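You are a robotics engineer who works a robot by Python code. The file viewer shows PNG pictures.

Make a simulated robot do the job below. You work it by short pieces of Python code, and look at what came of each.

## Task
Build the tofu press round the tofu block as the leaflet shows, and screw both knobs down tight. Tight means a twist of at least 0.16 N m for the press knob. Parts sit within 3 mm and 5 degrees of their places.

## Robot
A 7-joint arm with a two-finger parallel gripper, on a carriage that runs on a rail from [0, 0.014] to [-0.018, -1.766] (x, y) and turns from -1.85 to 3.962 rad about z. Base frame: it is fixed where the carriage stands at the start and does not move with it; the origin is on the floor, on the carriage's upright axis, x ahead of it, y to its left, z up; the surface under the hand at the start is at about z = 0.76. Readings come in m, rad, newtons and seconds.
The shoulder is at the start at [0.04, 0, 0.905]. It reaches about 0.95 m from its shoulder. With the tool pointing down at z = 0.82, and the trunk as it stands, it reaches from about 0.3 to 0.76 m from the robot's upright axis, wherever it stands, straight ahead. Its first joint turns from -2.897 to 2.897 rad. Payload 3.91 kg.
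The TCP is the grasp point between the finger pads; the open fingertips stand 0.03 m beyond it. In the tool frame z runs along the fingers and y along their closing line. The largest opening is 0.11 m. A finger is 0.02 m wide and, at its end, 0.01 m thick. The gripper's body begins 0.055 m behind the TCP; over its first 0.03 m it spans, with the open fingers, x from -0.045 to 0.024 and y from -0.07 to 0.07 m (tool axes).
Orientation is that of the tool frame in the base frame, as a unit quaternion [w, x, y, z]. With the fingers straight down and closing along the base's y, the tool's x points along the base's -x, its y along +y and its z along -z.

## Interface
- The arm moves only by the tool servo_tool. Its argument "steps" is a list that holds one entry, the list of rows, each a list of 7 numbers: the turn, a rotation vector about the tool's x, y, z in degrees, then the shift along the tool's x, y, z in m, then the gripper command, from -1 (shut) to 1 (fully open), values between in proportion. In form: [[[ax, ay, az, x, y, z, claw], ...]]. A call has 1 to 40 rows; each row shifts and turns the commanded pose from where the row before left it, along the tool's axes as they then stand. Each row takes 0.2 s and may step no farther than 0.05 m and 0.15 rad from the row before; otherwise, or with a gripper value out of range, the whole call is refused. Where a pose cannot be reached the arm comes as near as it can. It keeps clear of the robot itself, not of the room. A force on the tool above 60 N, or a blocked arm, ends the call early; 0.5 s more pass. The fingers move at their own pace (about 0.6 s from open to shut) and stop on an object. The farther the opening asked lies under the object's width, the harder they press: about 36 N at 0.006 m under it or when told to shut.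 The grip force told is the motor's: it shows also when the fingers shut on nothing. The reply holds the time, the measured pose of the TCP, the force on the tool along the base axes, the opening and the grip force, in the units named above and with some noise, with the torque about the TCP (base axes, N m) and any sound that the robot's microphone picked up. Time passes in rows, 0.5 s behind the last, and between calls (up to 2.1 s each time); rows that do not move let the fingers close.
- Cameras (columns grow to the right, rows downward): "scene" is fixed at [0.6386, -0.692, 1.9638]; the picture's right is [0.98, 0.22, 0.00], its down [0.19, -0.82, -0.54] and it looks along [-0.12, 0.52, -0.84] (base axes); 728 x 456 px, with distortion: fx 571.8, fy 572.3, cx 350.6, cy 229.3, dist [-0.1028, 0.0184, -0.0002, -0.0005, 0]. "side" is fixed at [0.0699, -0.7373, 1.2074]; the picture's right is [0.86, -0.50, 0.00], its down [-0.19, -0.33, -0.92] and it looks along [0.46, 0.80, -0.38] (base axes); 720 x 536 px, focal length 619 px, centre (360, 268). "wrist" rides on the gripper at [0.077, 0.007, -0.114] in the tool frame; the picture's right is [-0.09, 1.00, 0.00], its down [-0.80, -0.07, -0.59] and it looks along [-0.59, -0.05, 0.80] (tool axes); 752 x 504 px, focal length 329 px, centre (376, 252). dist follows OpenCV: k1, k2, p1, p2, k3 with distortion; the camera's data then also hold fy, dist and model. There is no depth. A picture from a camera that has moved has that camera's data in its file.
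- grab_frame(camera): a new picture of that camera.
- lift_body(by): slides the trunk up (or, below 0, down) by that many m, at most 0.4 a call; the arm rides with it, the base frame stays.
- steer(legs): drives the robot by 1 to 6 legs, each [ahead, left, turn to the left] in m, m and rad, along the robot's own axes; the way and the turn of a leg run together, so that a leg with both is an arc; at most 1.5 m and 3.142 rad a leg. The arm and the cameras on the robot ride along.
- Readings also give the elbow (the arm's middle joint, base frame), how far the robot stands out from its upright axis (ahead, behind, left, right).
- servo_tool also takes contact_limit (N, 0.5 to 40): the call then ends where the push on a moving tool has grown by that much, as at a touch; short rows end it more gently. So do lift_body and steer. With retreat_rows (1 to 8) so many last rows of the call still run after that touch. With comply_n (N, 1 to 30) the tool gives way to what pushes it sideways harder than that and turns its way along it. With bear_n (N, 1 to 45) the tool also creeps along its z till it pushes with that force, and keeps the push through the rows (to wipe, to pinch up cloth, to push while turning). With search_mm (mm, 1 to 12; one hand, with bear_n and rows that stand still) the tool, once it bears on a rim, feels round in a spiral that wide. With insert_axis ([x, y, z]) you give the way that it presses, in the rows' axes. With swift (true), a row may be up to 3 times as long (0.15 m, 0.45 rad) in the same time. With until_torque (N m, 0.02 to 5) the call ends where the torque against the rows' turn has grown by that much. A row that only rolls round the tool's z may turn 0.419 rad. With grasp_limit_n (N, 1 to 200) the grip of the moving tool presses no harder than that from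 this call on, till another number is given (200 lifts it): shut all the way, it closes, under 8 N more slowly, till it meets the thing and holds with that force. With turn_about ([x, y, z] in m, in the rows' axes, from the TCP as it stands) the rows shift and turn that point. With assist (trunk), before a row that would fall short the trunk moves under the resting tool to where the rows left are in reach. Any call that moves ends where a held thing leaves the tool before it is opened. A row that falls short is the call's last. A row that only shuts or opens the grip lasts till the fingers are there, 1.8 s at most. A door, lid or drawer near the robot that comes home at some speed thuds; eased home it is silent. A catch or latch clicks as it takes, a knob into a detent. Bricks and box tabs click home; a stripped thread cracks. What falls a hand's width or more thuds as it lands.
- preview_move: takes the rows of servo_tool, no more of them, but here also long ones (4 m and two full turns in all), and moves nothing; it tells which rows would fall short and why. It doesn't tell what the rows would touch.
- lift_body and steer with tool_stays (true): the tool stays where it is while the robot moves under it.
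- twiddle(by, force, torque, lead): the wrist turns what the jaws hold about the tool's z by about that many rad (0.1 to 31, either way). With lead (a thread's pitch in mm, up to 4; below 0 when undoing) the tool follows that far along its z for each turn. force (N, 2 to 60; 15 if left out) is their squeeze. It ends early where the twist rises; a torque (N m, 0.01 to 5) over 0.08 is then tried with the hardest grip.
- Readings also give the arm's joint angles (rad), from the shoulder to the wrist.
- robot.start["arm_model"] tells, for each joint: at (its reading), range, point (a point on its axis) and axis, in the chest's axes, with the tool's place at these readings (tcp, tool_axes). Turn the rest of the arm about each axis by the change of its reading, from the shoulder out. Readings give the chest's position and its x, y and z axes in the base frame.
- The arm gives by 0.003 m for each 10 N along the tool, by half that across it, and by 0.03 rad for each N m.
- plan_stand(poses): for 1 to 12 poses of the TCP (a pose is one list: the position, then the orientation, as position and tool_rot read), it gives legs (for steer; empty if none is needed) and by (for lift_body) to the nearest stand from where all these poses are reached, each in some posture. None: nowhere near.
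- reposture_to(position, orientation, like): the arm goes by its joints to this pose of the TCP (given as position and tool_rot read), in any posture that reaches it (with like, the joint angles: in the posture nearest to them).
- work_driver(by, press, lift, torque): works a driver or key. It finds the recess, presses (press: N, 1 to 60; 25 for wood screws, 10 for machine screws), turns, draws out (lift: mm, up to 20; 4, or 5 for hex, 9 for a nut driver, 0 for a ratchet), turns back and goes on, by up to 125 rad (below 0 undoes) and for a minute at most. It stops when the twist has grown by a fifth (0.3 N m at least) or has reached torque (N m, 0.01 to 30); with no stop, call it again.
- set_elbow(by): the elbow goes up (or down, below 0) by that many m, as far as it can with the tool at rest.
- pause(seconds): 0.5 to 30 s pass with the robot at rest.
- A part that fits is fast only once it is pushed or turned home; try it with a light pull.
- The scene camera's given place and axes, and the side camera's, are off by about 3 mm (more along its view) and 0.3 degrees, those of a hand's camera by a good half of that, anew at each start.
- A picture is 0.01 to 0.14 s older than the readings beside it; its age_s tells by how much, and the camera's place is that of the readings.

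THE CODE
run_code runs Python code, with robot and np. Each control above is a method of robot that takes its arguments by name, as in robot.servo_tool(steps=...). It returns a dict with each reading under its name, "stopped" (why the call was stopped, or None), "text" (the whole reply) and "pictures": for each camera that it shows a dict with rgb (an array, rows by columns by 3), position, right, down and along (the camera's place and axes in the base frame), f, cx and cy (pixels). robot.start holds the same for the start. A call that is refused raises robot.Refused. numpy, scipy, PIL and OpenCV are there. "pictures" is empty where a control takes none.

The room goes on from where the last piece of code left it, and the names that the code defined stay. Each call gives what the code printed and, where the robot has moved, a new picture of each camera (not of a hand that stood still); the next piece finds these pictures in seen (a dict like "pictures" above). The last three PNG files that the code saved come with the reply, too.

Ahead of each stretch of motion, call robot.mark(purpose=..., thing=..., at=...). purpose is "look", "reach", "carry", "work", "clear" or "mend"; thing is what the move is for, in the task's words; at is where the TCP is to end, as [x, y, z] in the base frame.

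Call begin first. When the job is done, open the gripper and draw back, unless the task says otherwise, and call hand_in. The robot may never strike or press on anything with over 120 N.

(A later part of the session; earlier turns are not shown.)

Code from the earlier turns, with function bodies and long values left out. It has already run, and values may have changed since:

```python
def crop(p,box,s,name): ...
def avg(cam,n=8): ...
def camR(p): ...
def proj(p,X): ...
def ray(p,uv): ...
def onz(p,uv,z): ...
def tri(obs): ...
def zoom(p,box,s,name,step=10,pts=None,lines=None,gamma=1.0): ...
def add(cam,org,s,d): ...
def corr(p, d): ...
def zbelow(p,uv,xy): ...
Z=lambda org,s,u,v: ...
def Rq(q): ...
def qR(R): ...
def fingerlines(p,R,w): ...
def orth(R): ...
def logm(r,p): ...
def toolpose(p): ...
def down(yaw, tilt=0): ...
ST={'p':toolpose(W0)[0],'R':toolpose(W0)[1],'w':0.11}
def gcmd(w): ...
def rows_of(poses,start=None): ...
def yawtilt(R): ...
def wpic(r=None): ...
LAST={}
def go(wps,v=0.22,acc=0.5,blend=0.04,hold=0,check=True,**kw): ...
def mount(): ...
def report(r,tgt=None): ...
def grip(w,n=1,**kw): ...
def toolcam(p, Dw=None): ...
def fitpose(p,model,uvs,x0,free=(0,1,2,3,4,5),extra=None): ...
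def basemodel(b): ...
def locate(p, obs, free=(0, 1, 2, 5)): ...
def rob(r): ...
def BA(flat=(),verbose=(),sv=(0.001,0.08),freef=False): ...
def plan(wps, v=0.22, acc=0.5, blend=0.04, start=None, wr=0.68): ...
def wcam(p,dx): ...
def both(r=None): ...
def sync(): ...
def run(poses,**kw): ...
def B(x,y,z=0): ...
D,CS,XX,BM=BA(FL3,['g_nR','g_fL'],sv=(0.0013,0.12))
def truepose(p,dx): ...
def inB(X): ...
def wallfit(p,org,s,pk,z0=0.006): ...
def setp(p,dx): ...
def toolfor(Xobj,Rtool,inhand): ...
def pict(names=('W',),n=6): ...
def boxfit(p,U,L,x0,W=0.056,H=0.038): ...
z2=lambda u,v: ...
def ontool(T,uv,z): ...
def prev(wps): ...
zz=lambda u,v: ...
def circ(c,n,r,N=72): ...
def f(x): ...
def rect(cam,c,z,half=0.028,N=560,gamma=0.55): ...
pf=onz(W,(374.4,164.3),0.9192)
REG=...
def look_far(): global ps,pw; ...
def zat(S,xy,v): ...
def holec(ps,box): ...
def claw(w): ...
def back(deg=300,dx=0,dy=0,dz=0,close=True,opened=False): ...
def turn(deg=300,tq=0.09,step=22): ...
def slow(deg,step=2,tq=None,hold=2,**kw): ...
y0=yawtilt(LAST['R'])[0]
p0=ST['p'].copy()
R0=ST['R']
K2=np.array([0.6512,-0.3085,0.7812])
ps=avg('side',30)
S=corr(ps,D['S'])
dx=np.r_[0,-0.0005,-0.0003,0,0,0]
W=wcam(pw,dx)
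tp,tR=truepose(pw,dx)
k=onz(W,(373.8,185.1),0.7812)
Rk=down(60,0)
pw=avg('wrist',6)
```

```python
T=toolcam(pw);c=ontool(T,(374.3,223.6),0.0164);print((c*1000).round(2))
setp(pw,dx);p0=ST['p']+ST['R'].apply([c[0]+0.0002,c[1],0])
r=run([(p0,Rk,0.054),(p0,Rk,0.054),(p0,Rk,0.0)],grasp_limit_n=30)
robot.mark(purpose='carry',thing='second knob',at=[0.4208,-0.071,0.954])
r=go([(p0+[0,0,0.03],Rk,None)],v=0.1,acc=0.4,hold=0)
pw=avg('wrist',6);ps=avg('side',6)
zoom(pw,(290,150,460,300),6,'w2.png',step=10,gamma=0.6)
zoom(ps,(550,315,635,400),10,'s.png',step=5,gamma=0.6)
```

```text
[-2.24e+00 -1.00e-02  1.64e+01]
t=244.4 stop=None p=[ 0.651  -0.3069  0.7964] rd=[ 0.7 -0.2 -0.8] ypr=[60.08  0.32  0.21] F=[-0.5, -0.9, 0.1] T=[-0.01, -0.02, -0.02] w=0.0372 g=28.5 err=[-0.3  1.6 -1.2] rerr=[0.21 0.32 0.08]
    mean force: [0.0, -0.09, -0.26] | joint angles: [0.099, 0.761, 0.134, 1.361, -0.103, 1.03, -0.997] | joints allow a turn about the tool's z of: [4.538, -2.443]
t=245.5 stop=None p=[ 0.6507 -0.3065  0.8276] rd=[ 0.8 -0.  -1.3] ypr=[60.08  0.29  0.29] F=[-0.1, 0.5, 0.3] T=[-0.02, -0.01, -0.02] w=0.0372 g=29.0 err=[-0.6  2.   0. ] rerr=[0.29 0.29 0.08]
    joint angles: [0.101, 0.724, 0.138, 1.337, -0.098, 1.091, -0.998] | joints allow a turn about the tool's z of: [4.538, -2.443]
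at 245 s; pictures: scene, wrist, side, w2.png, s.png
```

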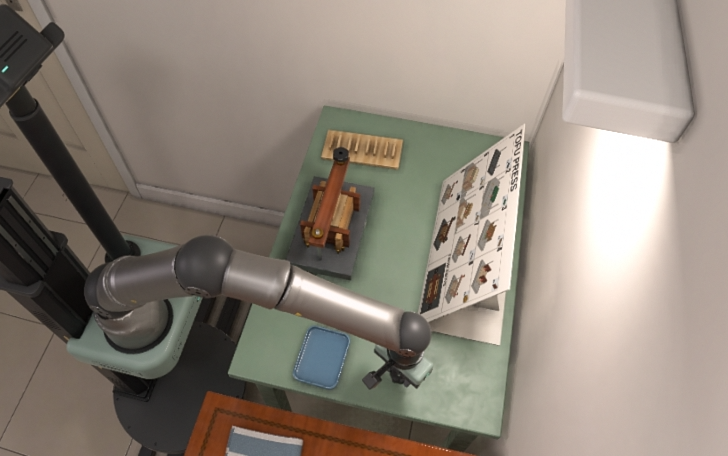

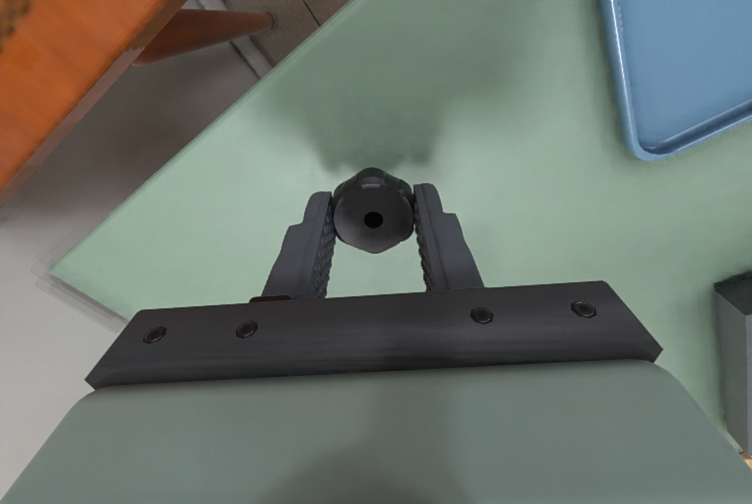

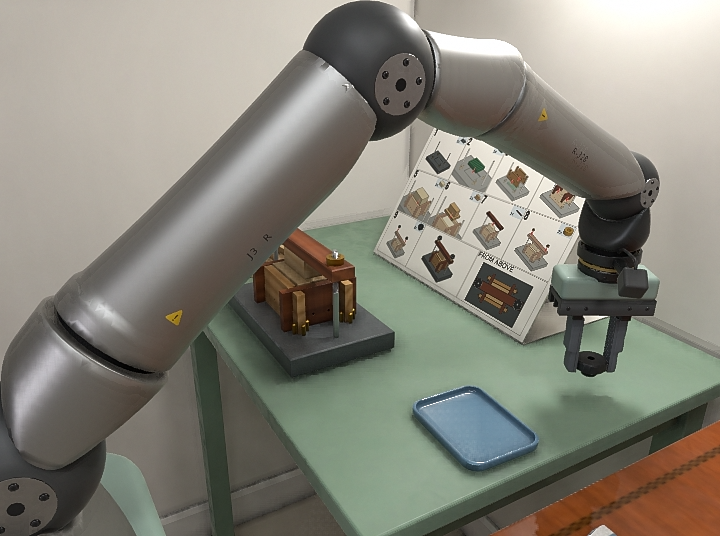

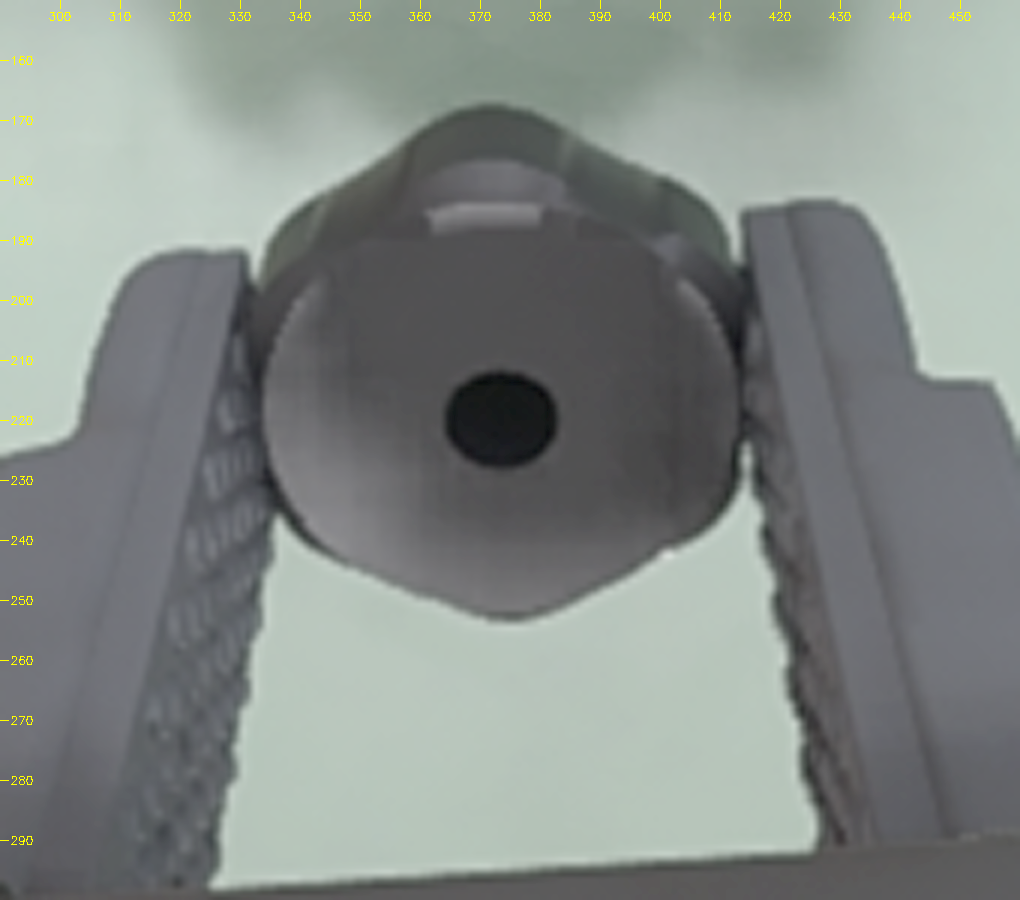

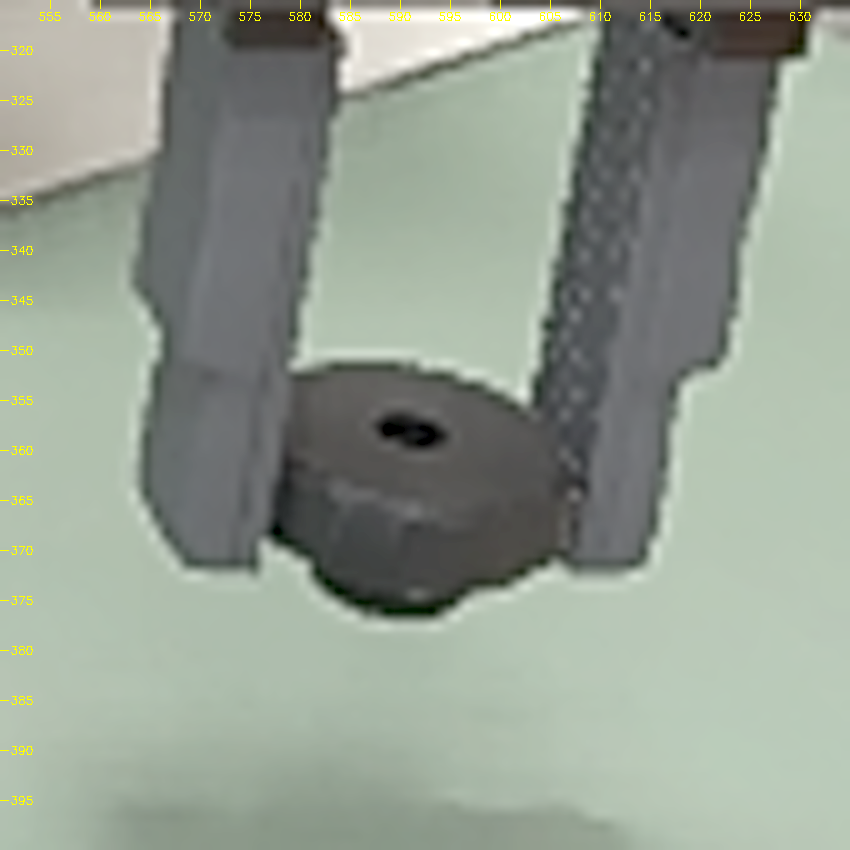

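```python
sync();Rf=down(170,0)
hov=np.r_[XX['pn_t'][:2]-[0.002,-0.0005],0.9192+0.037+0.055]
r=go([((0.625,-0.28,0.93),down(88,0),None),((0.51,-0.16,1.02),down(135,0),None),(hov,Rf,None)],v=0.22,acc=0.45,blend=0.08,hold=2,grasp_limit_n=200)
pw=avg('wrist',8);ps=avg('side',30)
W=wcam(pw,np.r_[0.002,-0.0005,-0.0005,0,0,0])
refs={'pn_t':XX['pn_t'],'pn_b':XX['pn_b'],'pf_b':XX['pf_b'],'g_nRe':XX['g_nRe'],'g_nRo':XX['g_nRo'],'g_fRo':XX['g_fRo'],**REG}
for k_,v in refs.items(): print(k_,proj(W,[v])[0].round(1))
zoom(W,(270,20,450,260),4.5,'w.png',pts=list(refs.values()),gamma=0.7)
zoom(W,(20,0,250,200),4.5,'w2.png',pts=list(refs.values()),gamma=0.7)
zoom(ps,(255,192,292,226),26,'s.png',step=5,gamma=0.6)
```

```text
t=249.5 stop=None p=[ 0.42   -0.0717  1.0102] rd=[-0.1  0.8 -0.7] ypr=[ 1.6986e+02 -5.2000e-01  7.0000e-02] F=[-0.7, -0.6, -0.3] T=[0.01, 0.0, 0.0] w=0.0369 g=35.9 err=[ 1.2 -1.3 -1. ] rerr=[ 0.07 -0.52 -0.14]
    mean force: [-0.04, -0.17, -0.44] | joint angles: [0.047, 0.162, 0.654, 1.719, -0.105, 1.29, -2.332] | joints allow a turn about the tool's z of: [5.411, -0.698]
pn_t [373.5 161.8]
pn_b [374.7 112.3]
pf_b [180.  165.5]
g_nRe [333.9  80.7]
g_nRo [319.4  71.7]
g_fRo [176.9 114.5]
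a [146.8 134.2]
b [156.4 149.3]
c [152.  109.9]
d [165.  105.9]
e [322.1  84.2]
f [327.6 101.1]
g [293.5  68.1]
at 250 s; pictures: scene, wrist, side, w.png, w2.png, s.png
```

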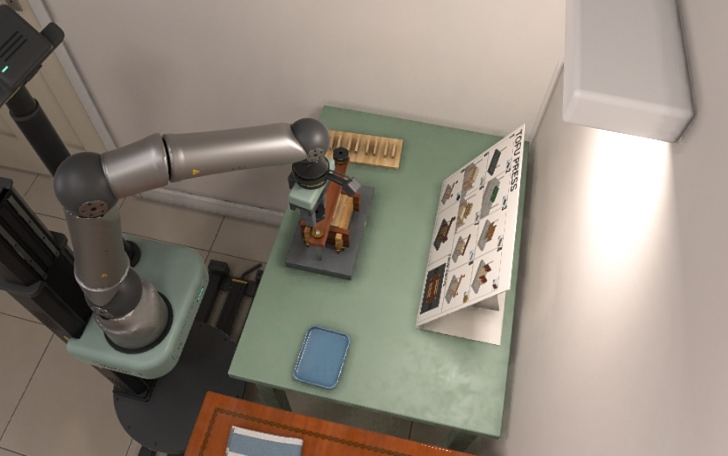

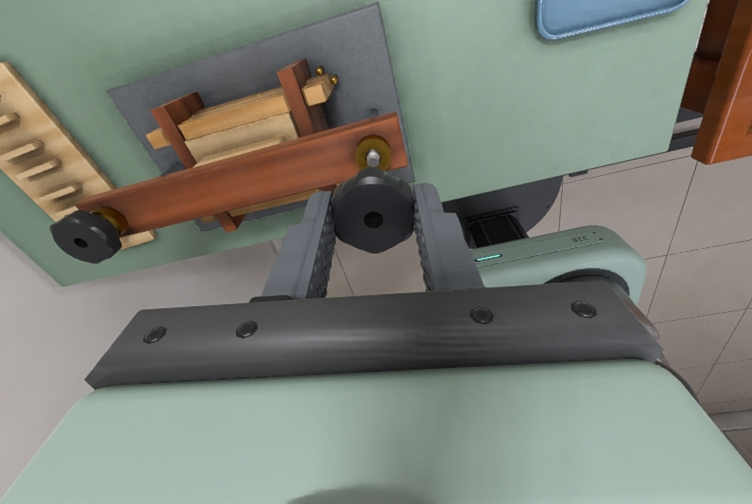

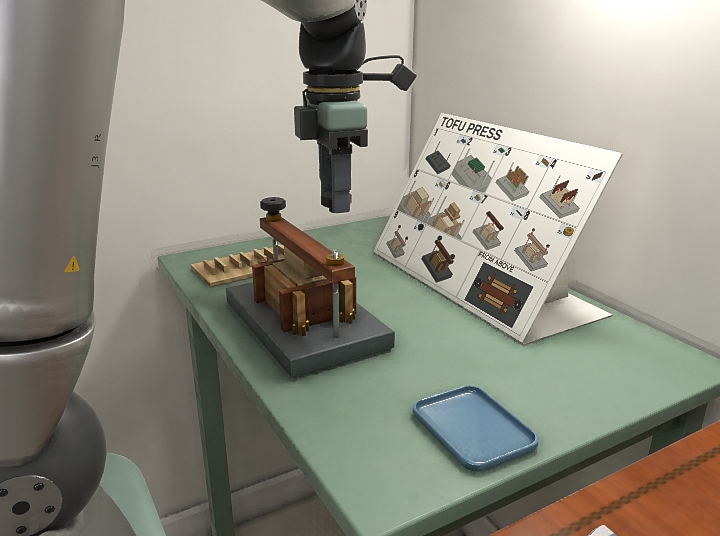

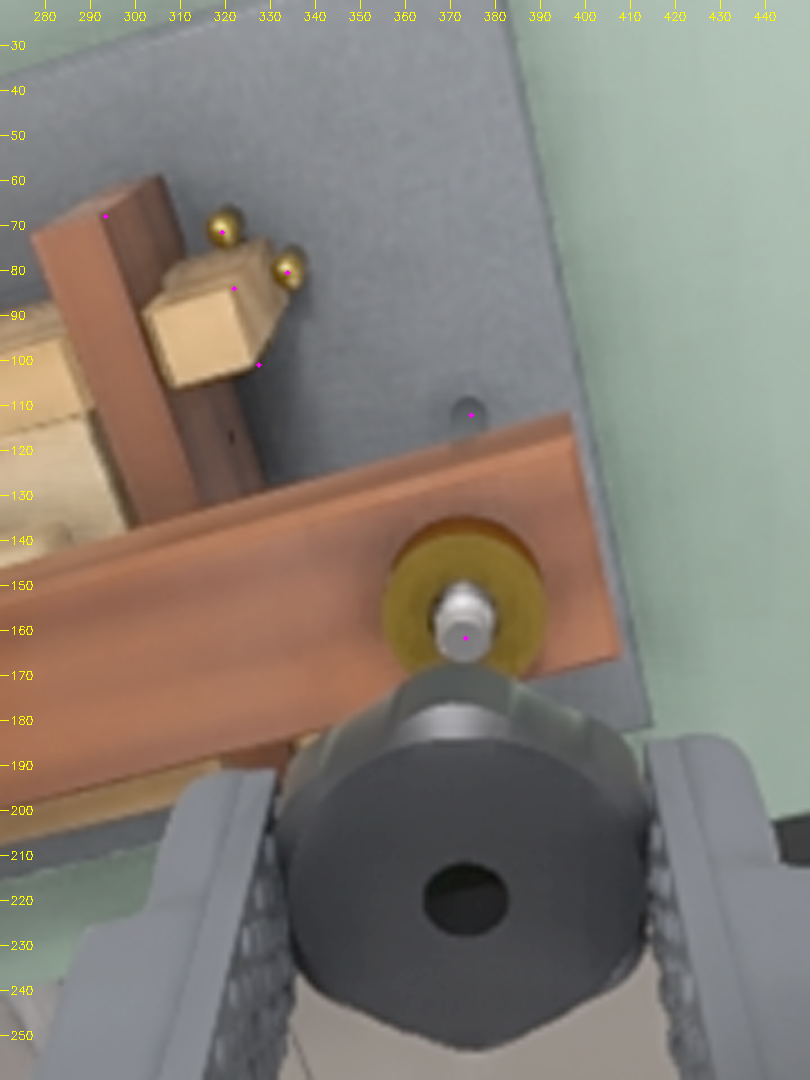

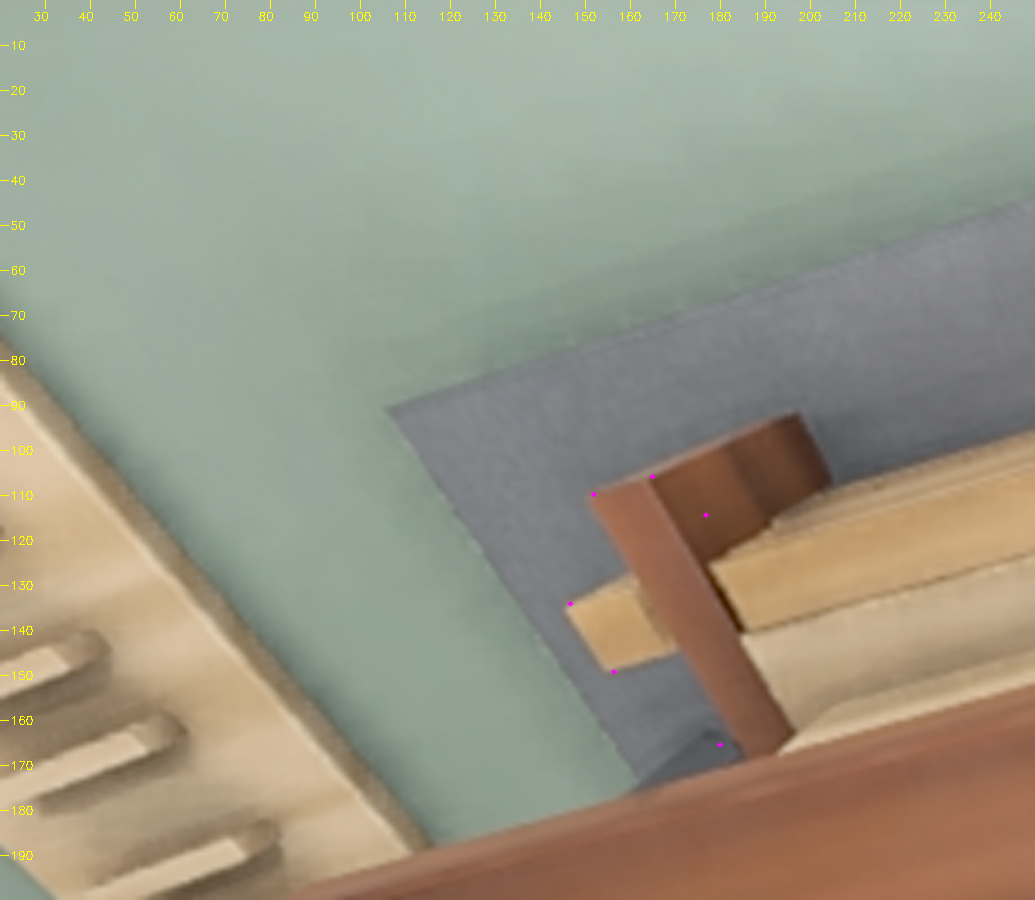

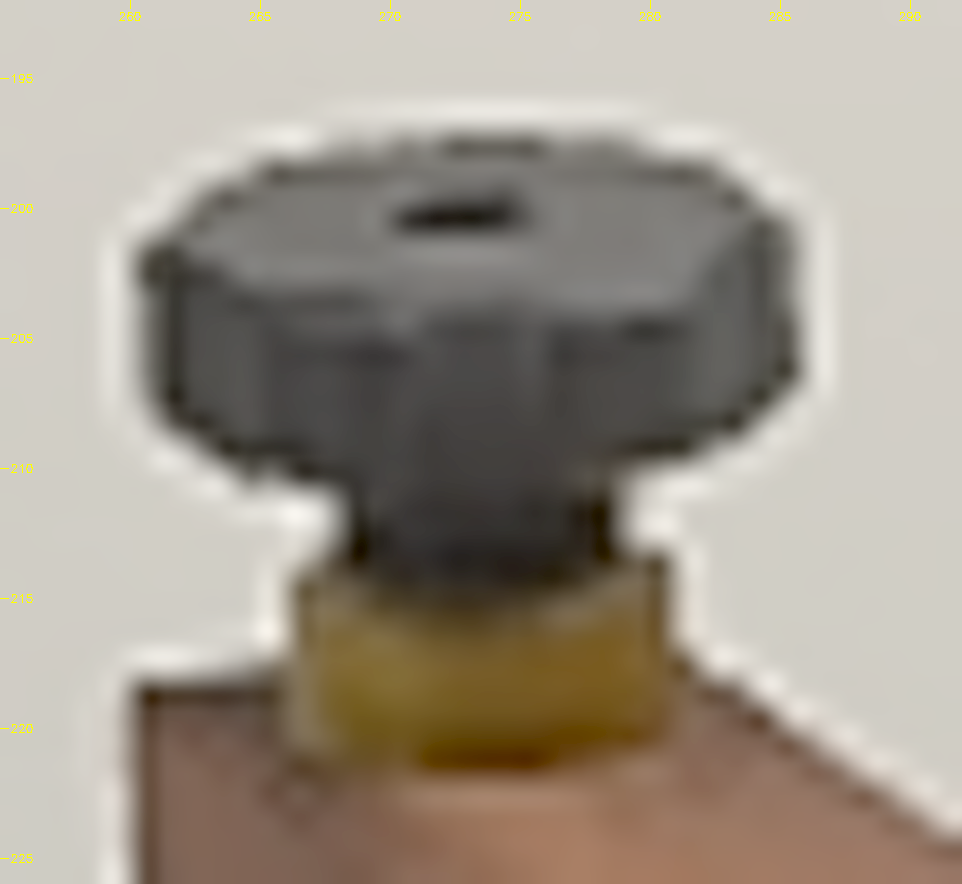

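```python
pw=avg('wrist',20)
zoom(pw,(305,55,400,240),6,'w.png',step=5,gamma=0.7)
zoom(pw,(40,185,145,275),10,'w2.png',step=5,gamma=0.55)
```

```text
at 250 s; pictures: w.png, w2.png
```

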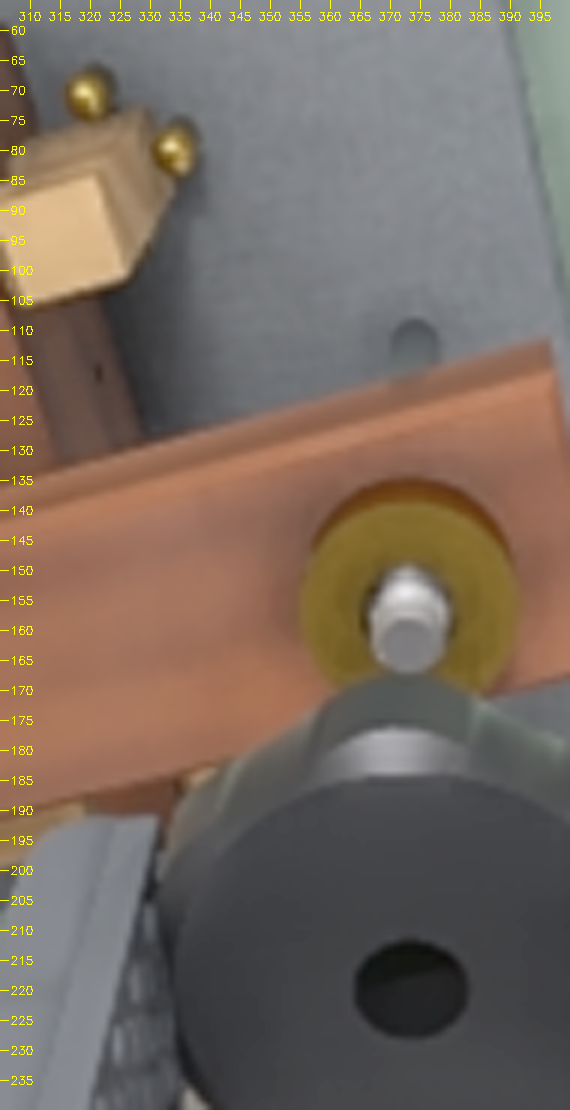

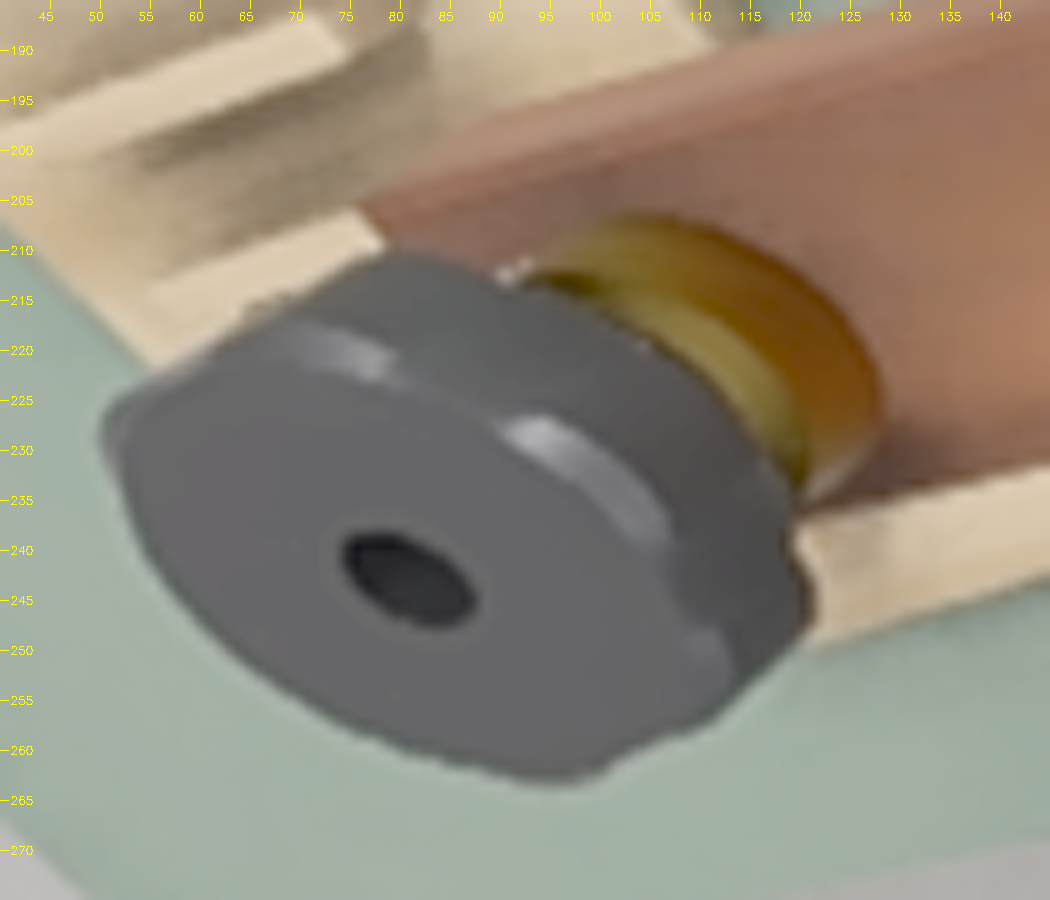

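```python
obs=[('pn_t',(373.0,162.5)),('pn_t',(373.0,162.5)),('pn_b',(374.2,112)),('g_nRe',(333.8,80.3)),('g_nRo',(319.6,71.2)),(REG['e'],(321.3,83.8)),(REG['f'],(326.8,101.2)),(REG['g'],(293,67.7)),(REG['a'],(145.5,135)),(REG['b'],(155.3,149.3)),(REG['c'],(150.7,110)),(REG['d'],(164.3,106))]
dx=locate(pw,obs);W=wcam(pw,dx);tp,tR=truepose(pw,dx)
pn=onz(W,(373.0,162.5),0.9192);print('post',pn.round(4))
T=toolcam(pw);c=ontool(T,(373.5,219.8),0.0155);print(c.round(4))
KB=np.array([c[0],c[1],0.0365])
b=tp+tR.apply(KB);print('hub bottom',b.round(4),((b-pn)*1000).round(1))
for z in (0.930,0.931,0.932,0.933,0.934): print(z,onz(W,(81,243),z).round(4))
pts=np.vstack([circ(np.r_[pf[:2],0.909],[0,0,1],0.012,40),circ(np.r_[pf[:2],0.901],[0,0,1],0.012,40)])
zoom(W,(40,185,145,275),10,'w2.png',step=5,gamma=0.55,pts=pts)
```

```text
locate d= [ 1.9 -0.8 -1.7] [ 0.06  0.07 -0.02] rms 0.28 -> [ 0.4218 -0.0725  1.0085] [ 1.6984e+02 -4.6000e-01  1.3000e-01]
post [ 0.4207 -0.0709  0.9192]
[ 0.0003 -0.0001  0.0155]
hub bottom [ 0.4225 -0.0723  0.972 ] [ 1.8 -1.5 52.8]
0.93 [0.422  0.1414 0.93  ]
0.931 [0.4223 0.1401 0.931 ]
0.932 [0.4227 0.1389 0.932 ]
0.933 [0.4231 0.1376 0.933 ]
0.934 [0.4235 0.1364 0.934 ]
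at 250 s; pictures: w2.png
```

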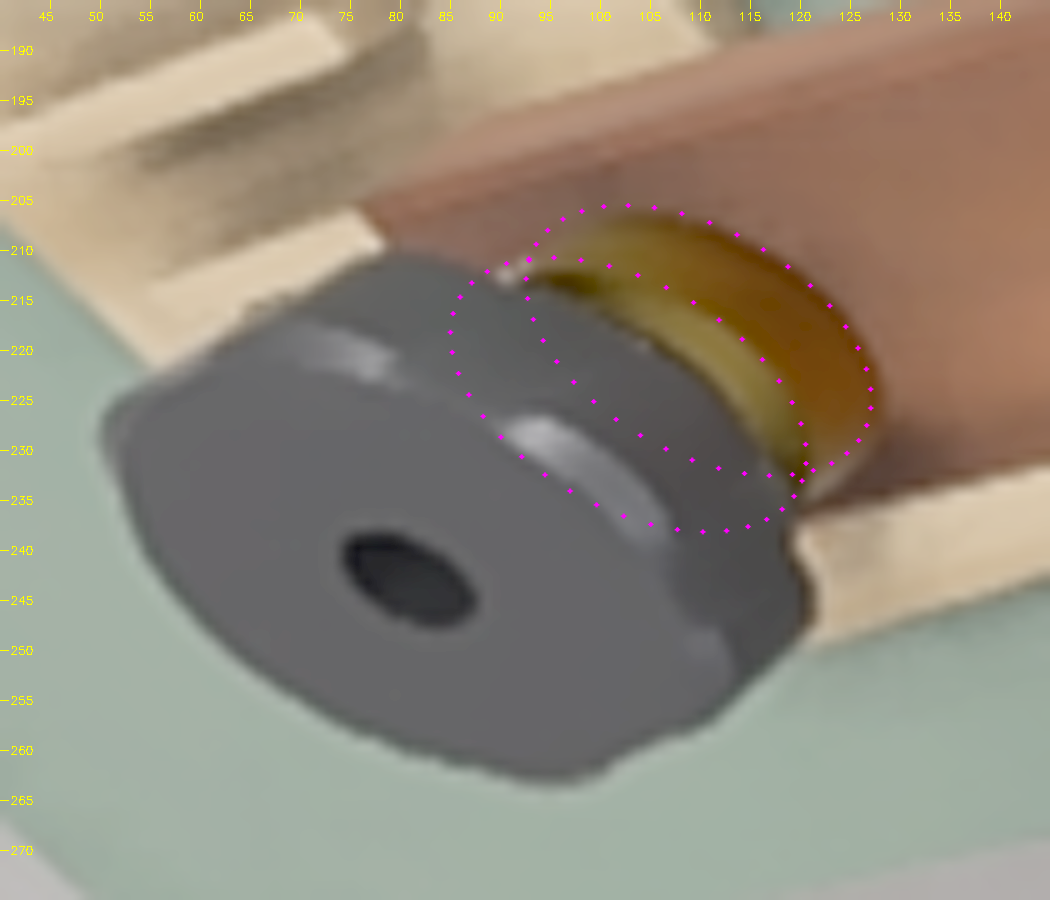

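```python
REG2={k_:onz(W,uv,0.8506) for k_,uv in dict(e=(321.3,83.8),f=(326.8,101.2),g=(293,67.7),a=(145.5,135),b=(155.3,149.3),c=(150.7,110),d=(164.3,106),h=(277.0,72.3)).items()}
setp(pw,dx)
tg=toolfor(pn+[0,0,0.003],Rf,KB)
r=go([(tg+[0,0,0.02],Rf,None),(tg,Rf,None)],v=0.09,acc=0.3,blend=0.01,hold=2)
pw=avg('wrist',8);ps=avg('side',8)
W=wcam(pw,dx)
zoom(W,(255,55,425,240),5.5,'w.png',pts=list(REG2.values())+[XX['pn_b']],gamma=0.8)
zoom(W,(80,90,200,200),7,'w2.png',pts=list(REG2.values()),gamma=0.8)
zoom(ps,(310,220,360,270),16,'s.png',step=5,gamma=0.6)
```

```text
t=251.0 stop=None p=[ 0.4163 -0.0707  0.9589] rd=[ 0.6 -0.5 -0.8] ypr=[ 1.7015e+02  1.1000e-01 -1.8000e-01] F=[0.0, 0.4, -0.3] T=[0.03, 0.02, 0.0] w=0.0369 g=35.8 err=[-4.   0.2  0.2] rerr=[-0.18  0.11  0.15]
    mean force: [0.12, -0.04, -0.15] | joint angles: [0.033, 0.199, 0.651, 1.824, -0.129, 1.164, -2.309] | joints allow a turn about the tool's z of: [5.411, -0.698]
at 251 s; pictures: scene, wrist, side, w.png, w2.png, s.png
```

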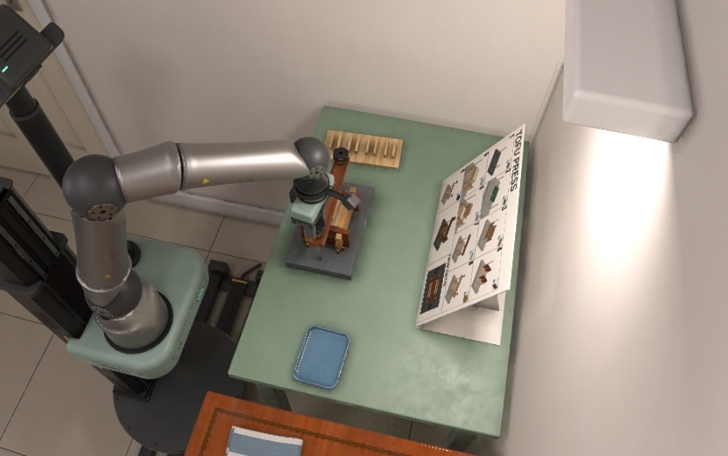

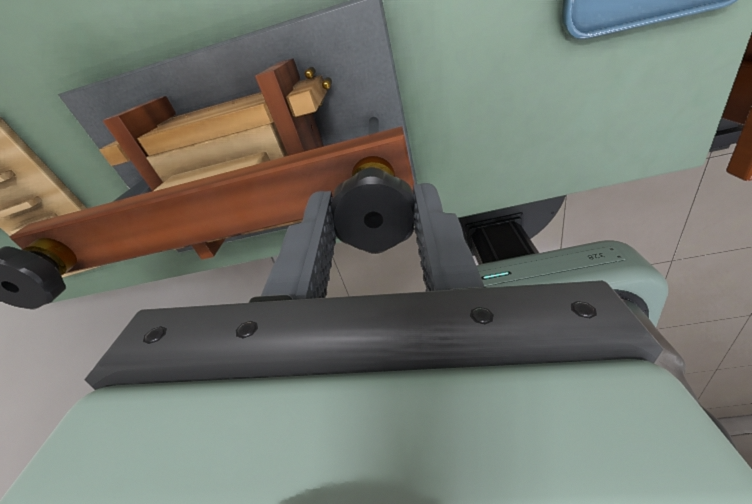

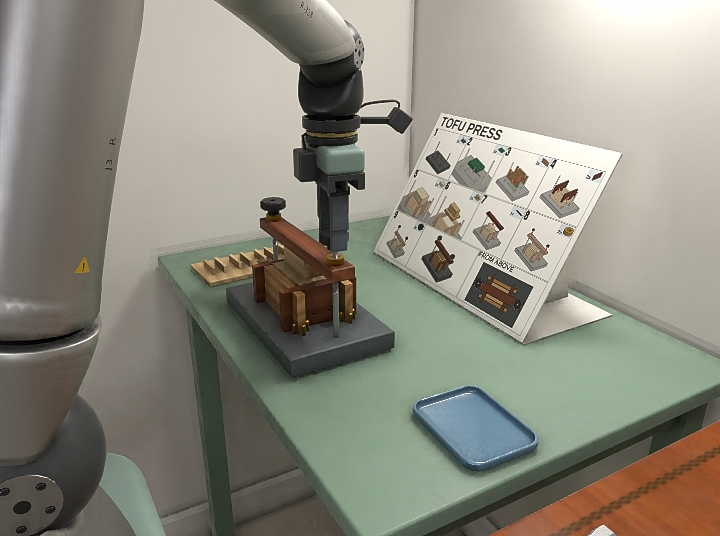

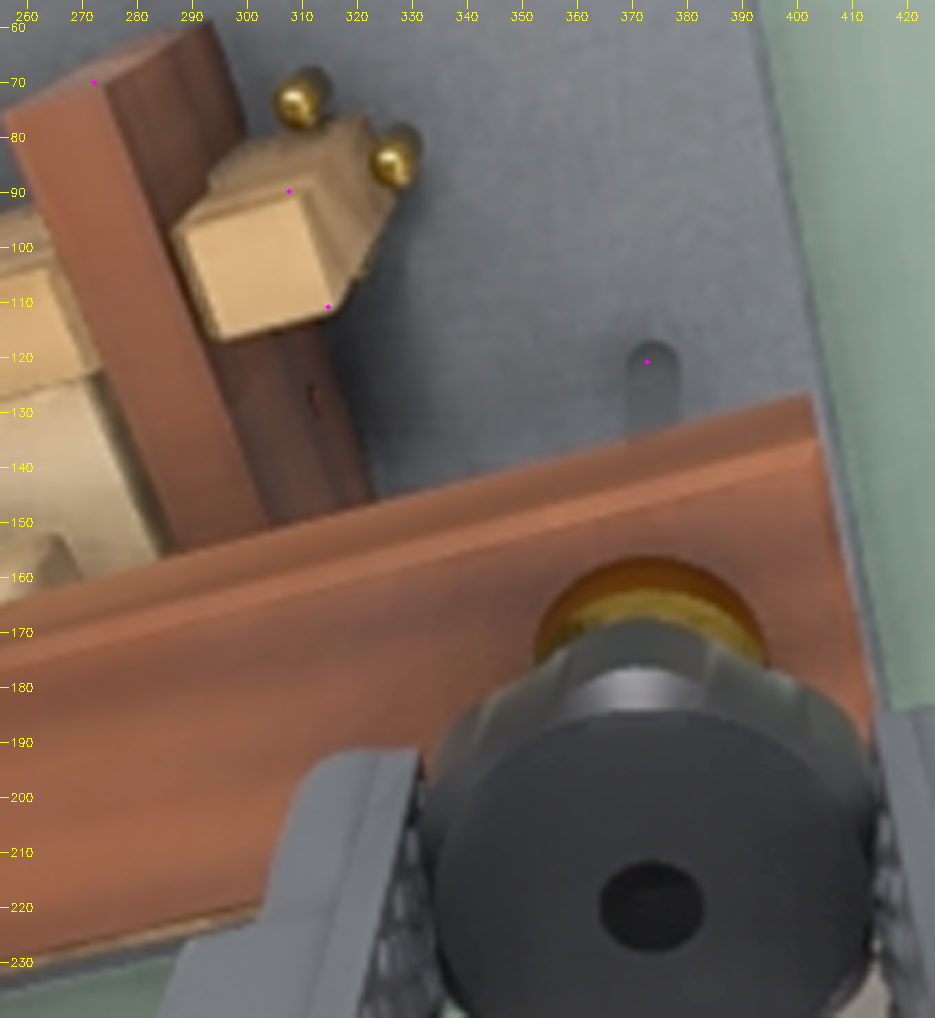

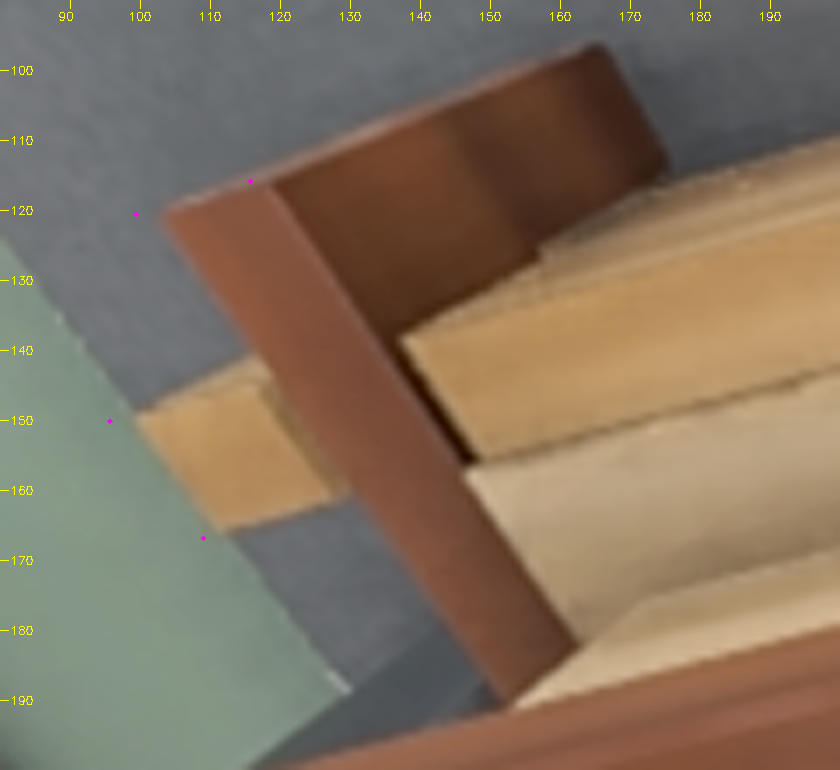

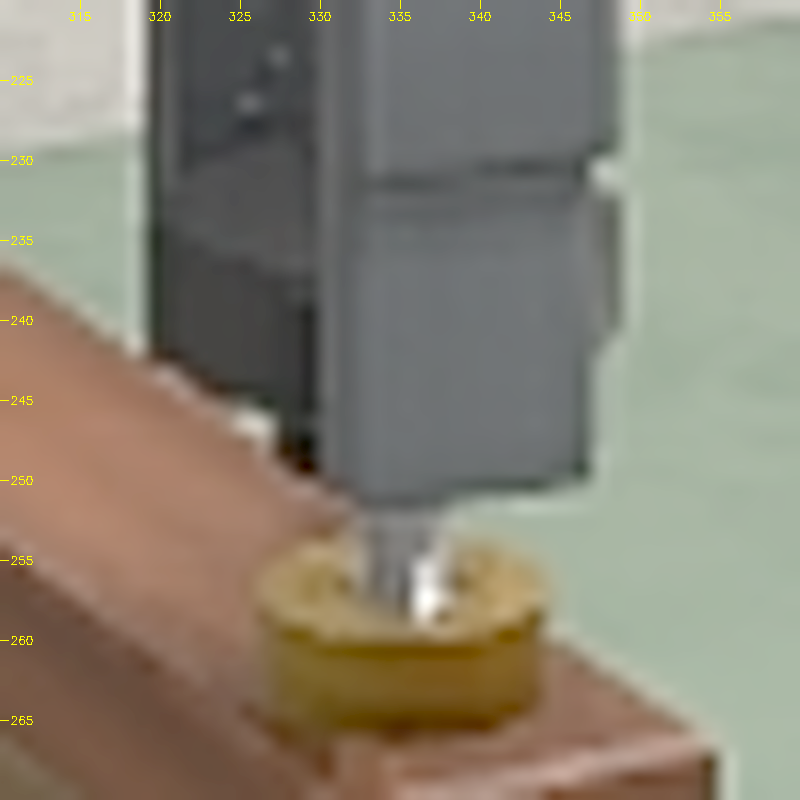

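```python
obs=[(REG2['e'],(309.5,90.3)),(REG2['f'],(316.6,111.8)),(REG2['g'],(274.0,70.7)),(REG2['h'],(256,76.3)),(REG2['a'],(99.2,149.3)),(REG2['b'],(112,166.2)),(REG2['c'],(102.8,120.6)),(REG2['d'],(118.7,116)),('pn_b',(374.0,121.8)),('g_nRe',(326.5,84.8)),('g_nRo',(309.0,73.8))]
dx=locate(pw,obs);W=wcam(pw,dx);tp,tR=truepose(pw,dx)
b=tp+tR.apply(KB);print('hub bottom',b.round(4),((b-pn)*1000).round(1))
S=corr(ps,D['S']);print(proj(S,[b,b+[0,0,0.015],pn]).round(1),'knob body centre seen',(319.0+348.8)/2)
```

```text
locate d= [ 2.6 -0.1 -0.6] [ 0.14 -0.03  0.1 ] rms 0.4 -> [ 0.4189 -0.0708  0.9582] [ 1.7025e+02  8.0000e-02 -4.0000e-02]
hub bottom [ 0.4192 -0.0707  0.9217] [-1.5  0.1  2.5]
[[333.7 248.6]
 [333.5 237.7]
 [334.8 250.3]] knob body centre seen 333.9
at 251 s; pictures: none, as the robot has not moved
```

```python
setp(pw,dx);p0=ST['p'].copy();z_hover=toolpose(pw)[0][2]
r=go([(p0+[0.0016,-0.0002,-0.0008],Rf,None),(p0+[0.0016,-0.0002,-0.010],Rf,None)],v=0.011,acc=0.2,blend=0.001,hold=1,contact_limit=3)
pw=avg('wrist',8);ps=avg('side',8);print('sunk',(z_hover-toolpose(pw)[0][2])*1000)
W=wcam(pw,dx)
zoom(W,(250,55,425,260),5,'w.png',pts=list(REG2.values())+[XX['pn_b']],gamma=0.8)
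zoom(ps,(310,220,360,270),16,'s.png',step=5,gamma=0.6)
```

```text
t=252.5 stop=stopped in row 5: the force on the tool changed by as much as was asked; the commanded pose now lies on the row's line, as far along as the tool got p=[ 0.4183 -0.0702  0.9542] rd=[-0.1  0.6  0.3] ypr=[ 1.7024e+02  3.3000e-01 -1.1000e-01] F=[-1.9, -0.3, -1.3] T=[-0.02, 0.06, 0.0] w=0.0369 g=36.0 err=[-2.1  0.8  6. ] rerr=[-0.11  0.33  0.24]
    joint angles: [0.03, 0.209, 0.649, 1.824, -0.136, 1.157, -2.306] | joints allow a turn about the tool's z of: [5.411, -0.698] | stopped in row 5: the force on the tool changed by as much as was asked; the commanded pose now lies on the row's line, as far along as the tool got
sunk 4.681734133544779
at 253 s; pictures: scene, wrist, side, w.png, s.png
```

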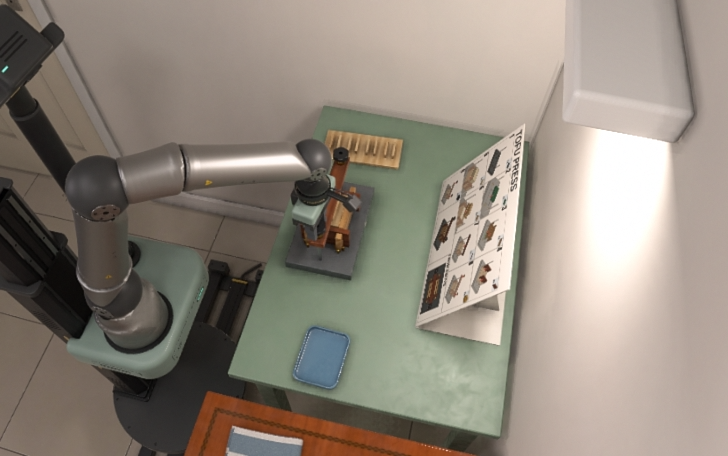

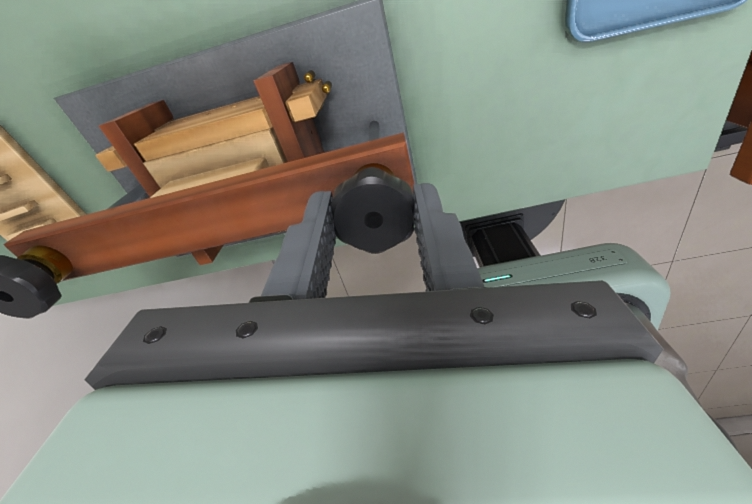

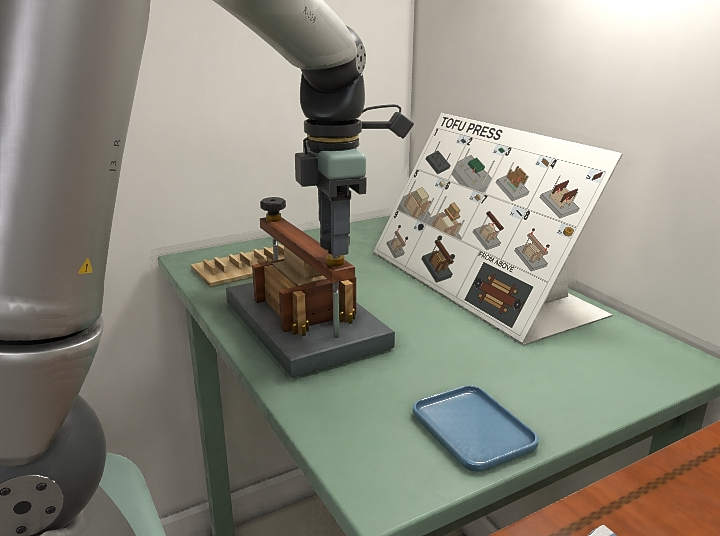

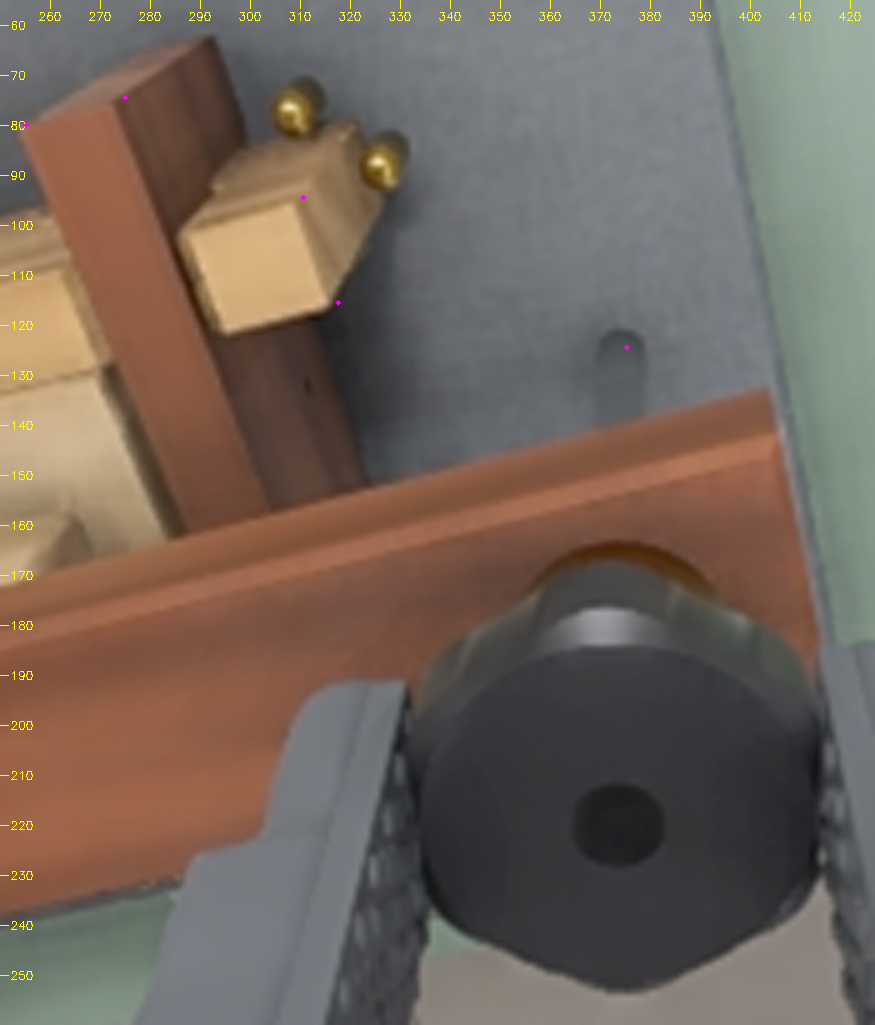

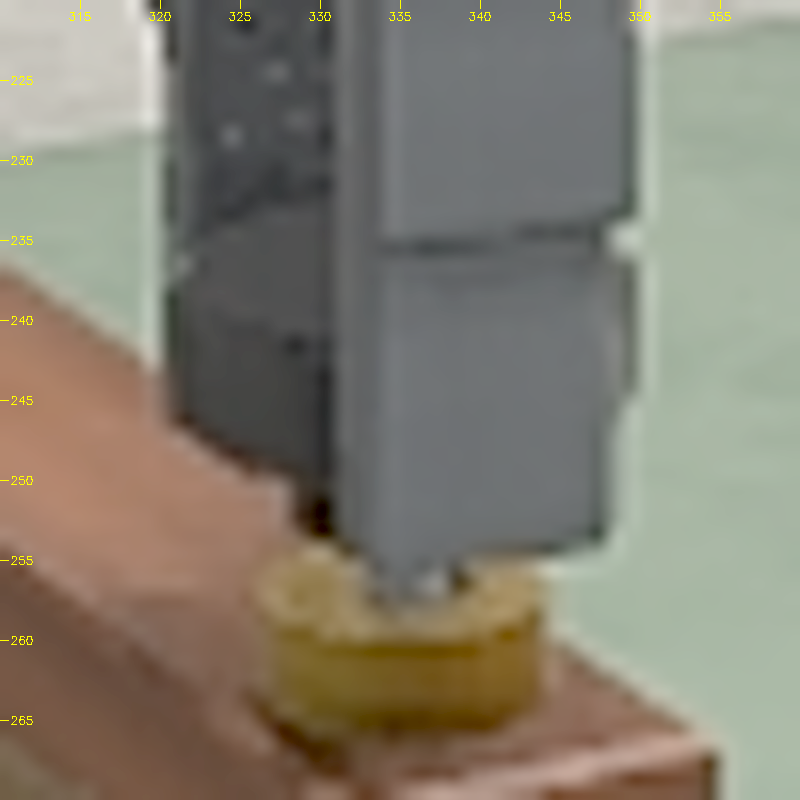

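```python
robot.mark(purpose='work',thing='second knob',at=[0.4208,-0.071,0.948])
z0=toolpose(pw)[0][2]
rows=[[0,0,a,0,0,0,-1] for a in [0,8,16]+[20.18]*11+[16,8,0,0]]
print(sum(r_[2] for r_ in rows),robot.preview_move(steps=[rows])['text'])
r=robot.servo_tool(steps=[rows],bear_n=3,until_torque=0.12)
report(r);sync();print('sunk',(z0-LAST['p'][2])*1000)
pw=avg('wrist',8);ps=avg('side',12)
zoom(pw,(290,130,460,280),6,'w2.png',step=10,gamma=0.6);zoom(ps,(310,220,360,270),16,'s.png',step=5,gamma=0.6)
```

```text
269.97999999999996 every row is in reach
t=256.4 stop=None p=[ 0.4195 -0.0715  0.9518] rd=[-0.2  0.1 -1.4] ypr=[-1.0038e+02 -3.0000e-02 -1.1000e-01] F=[0.0, -3.5, 4.9] T=[-0.08, -0.02, 0.04] w=0.0369 g=35.2
    mean force: [-0.51, -3.75, 2.82] | joint angles: [-0.438, 0.175, 0.108, 1.829, -0.024, 1.141, 2.309] | joints allow a turn about the tool's z of: [0.698, -5.411]
sunk 2.3694758315412345
at 256 s; pictures: scene, wrist, side, w2.png, s.png
```

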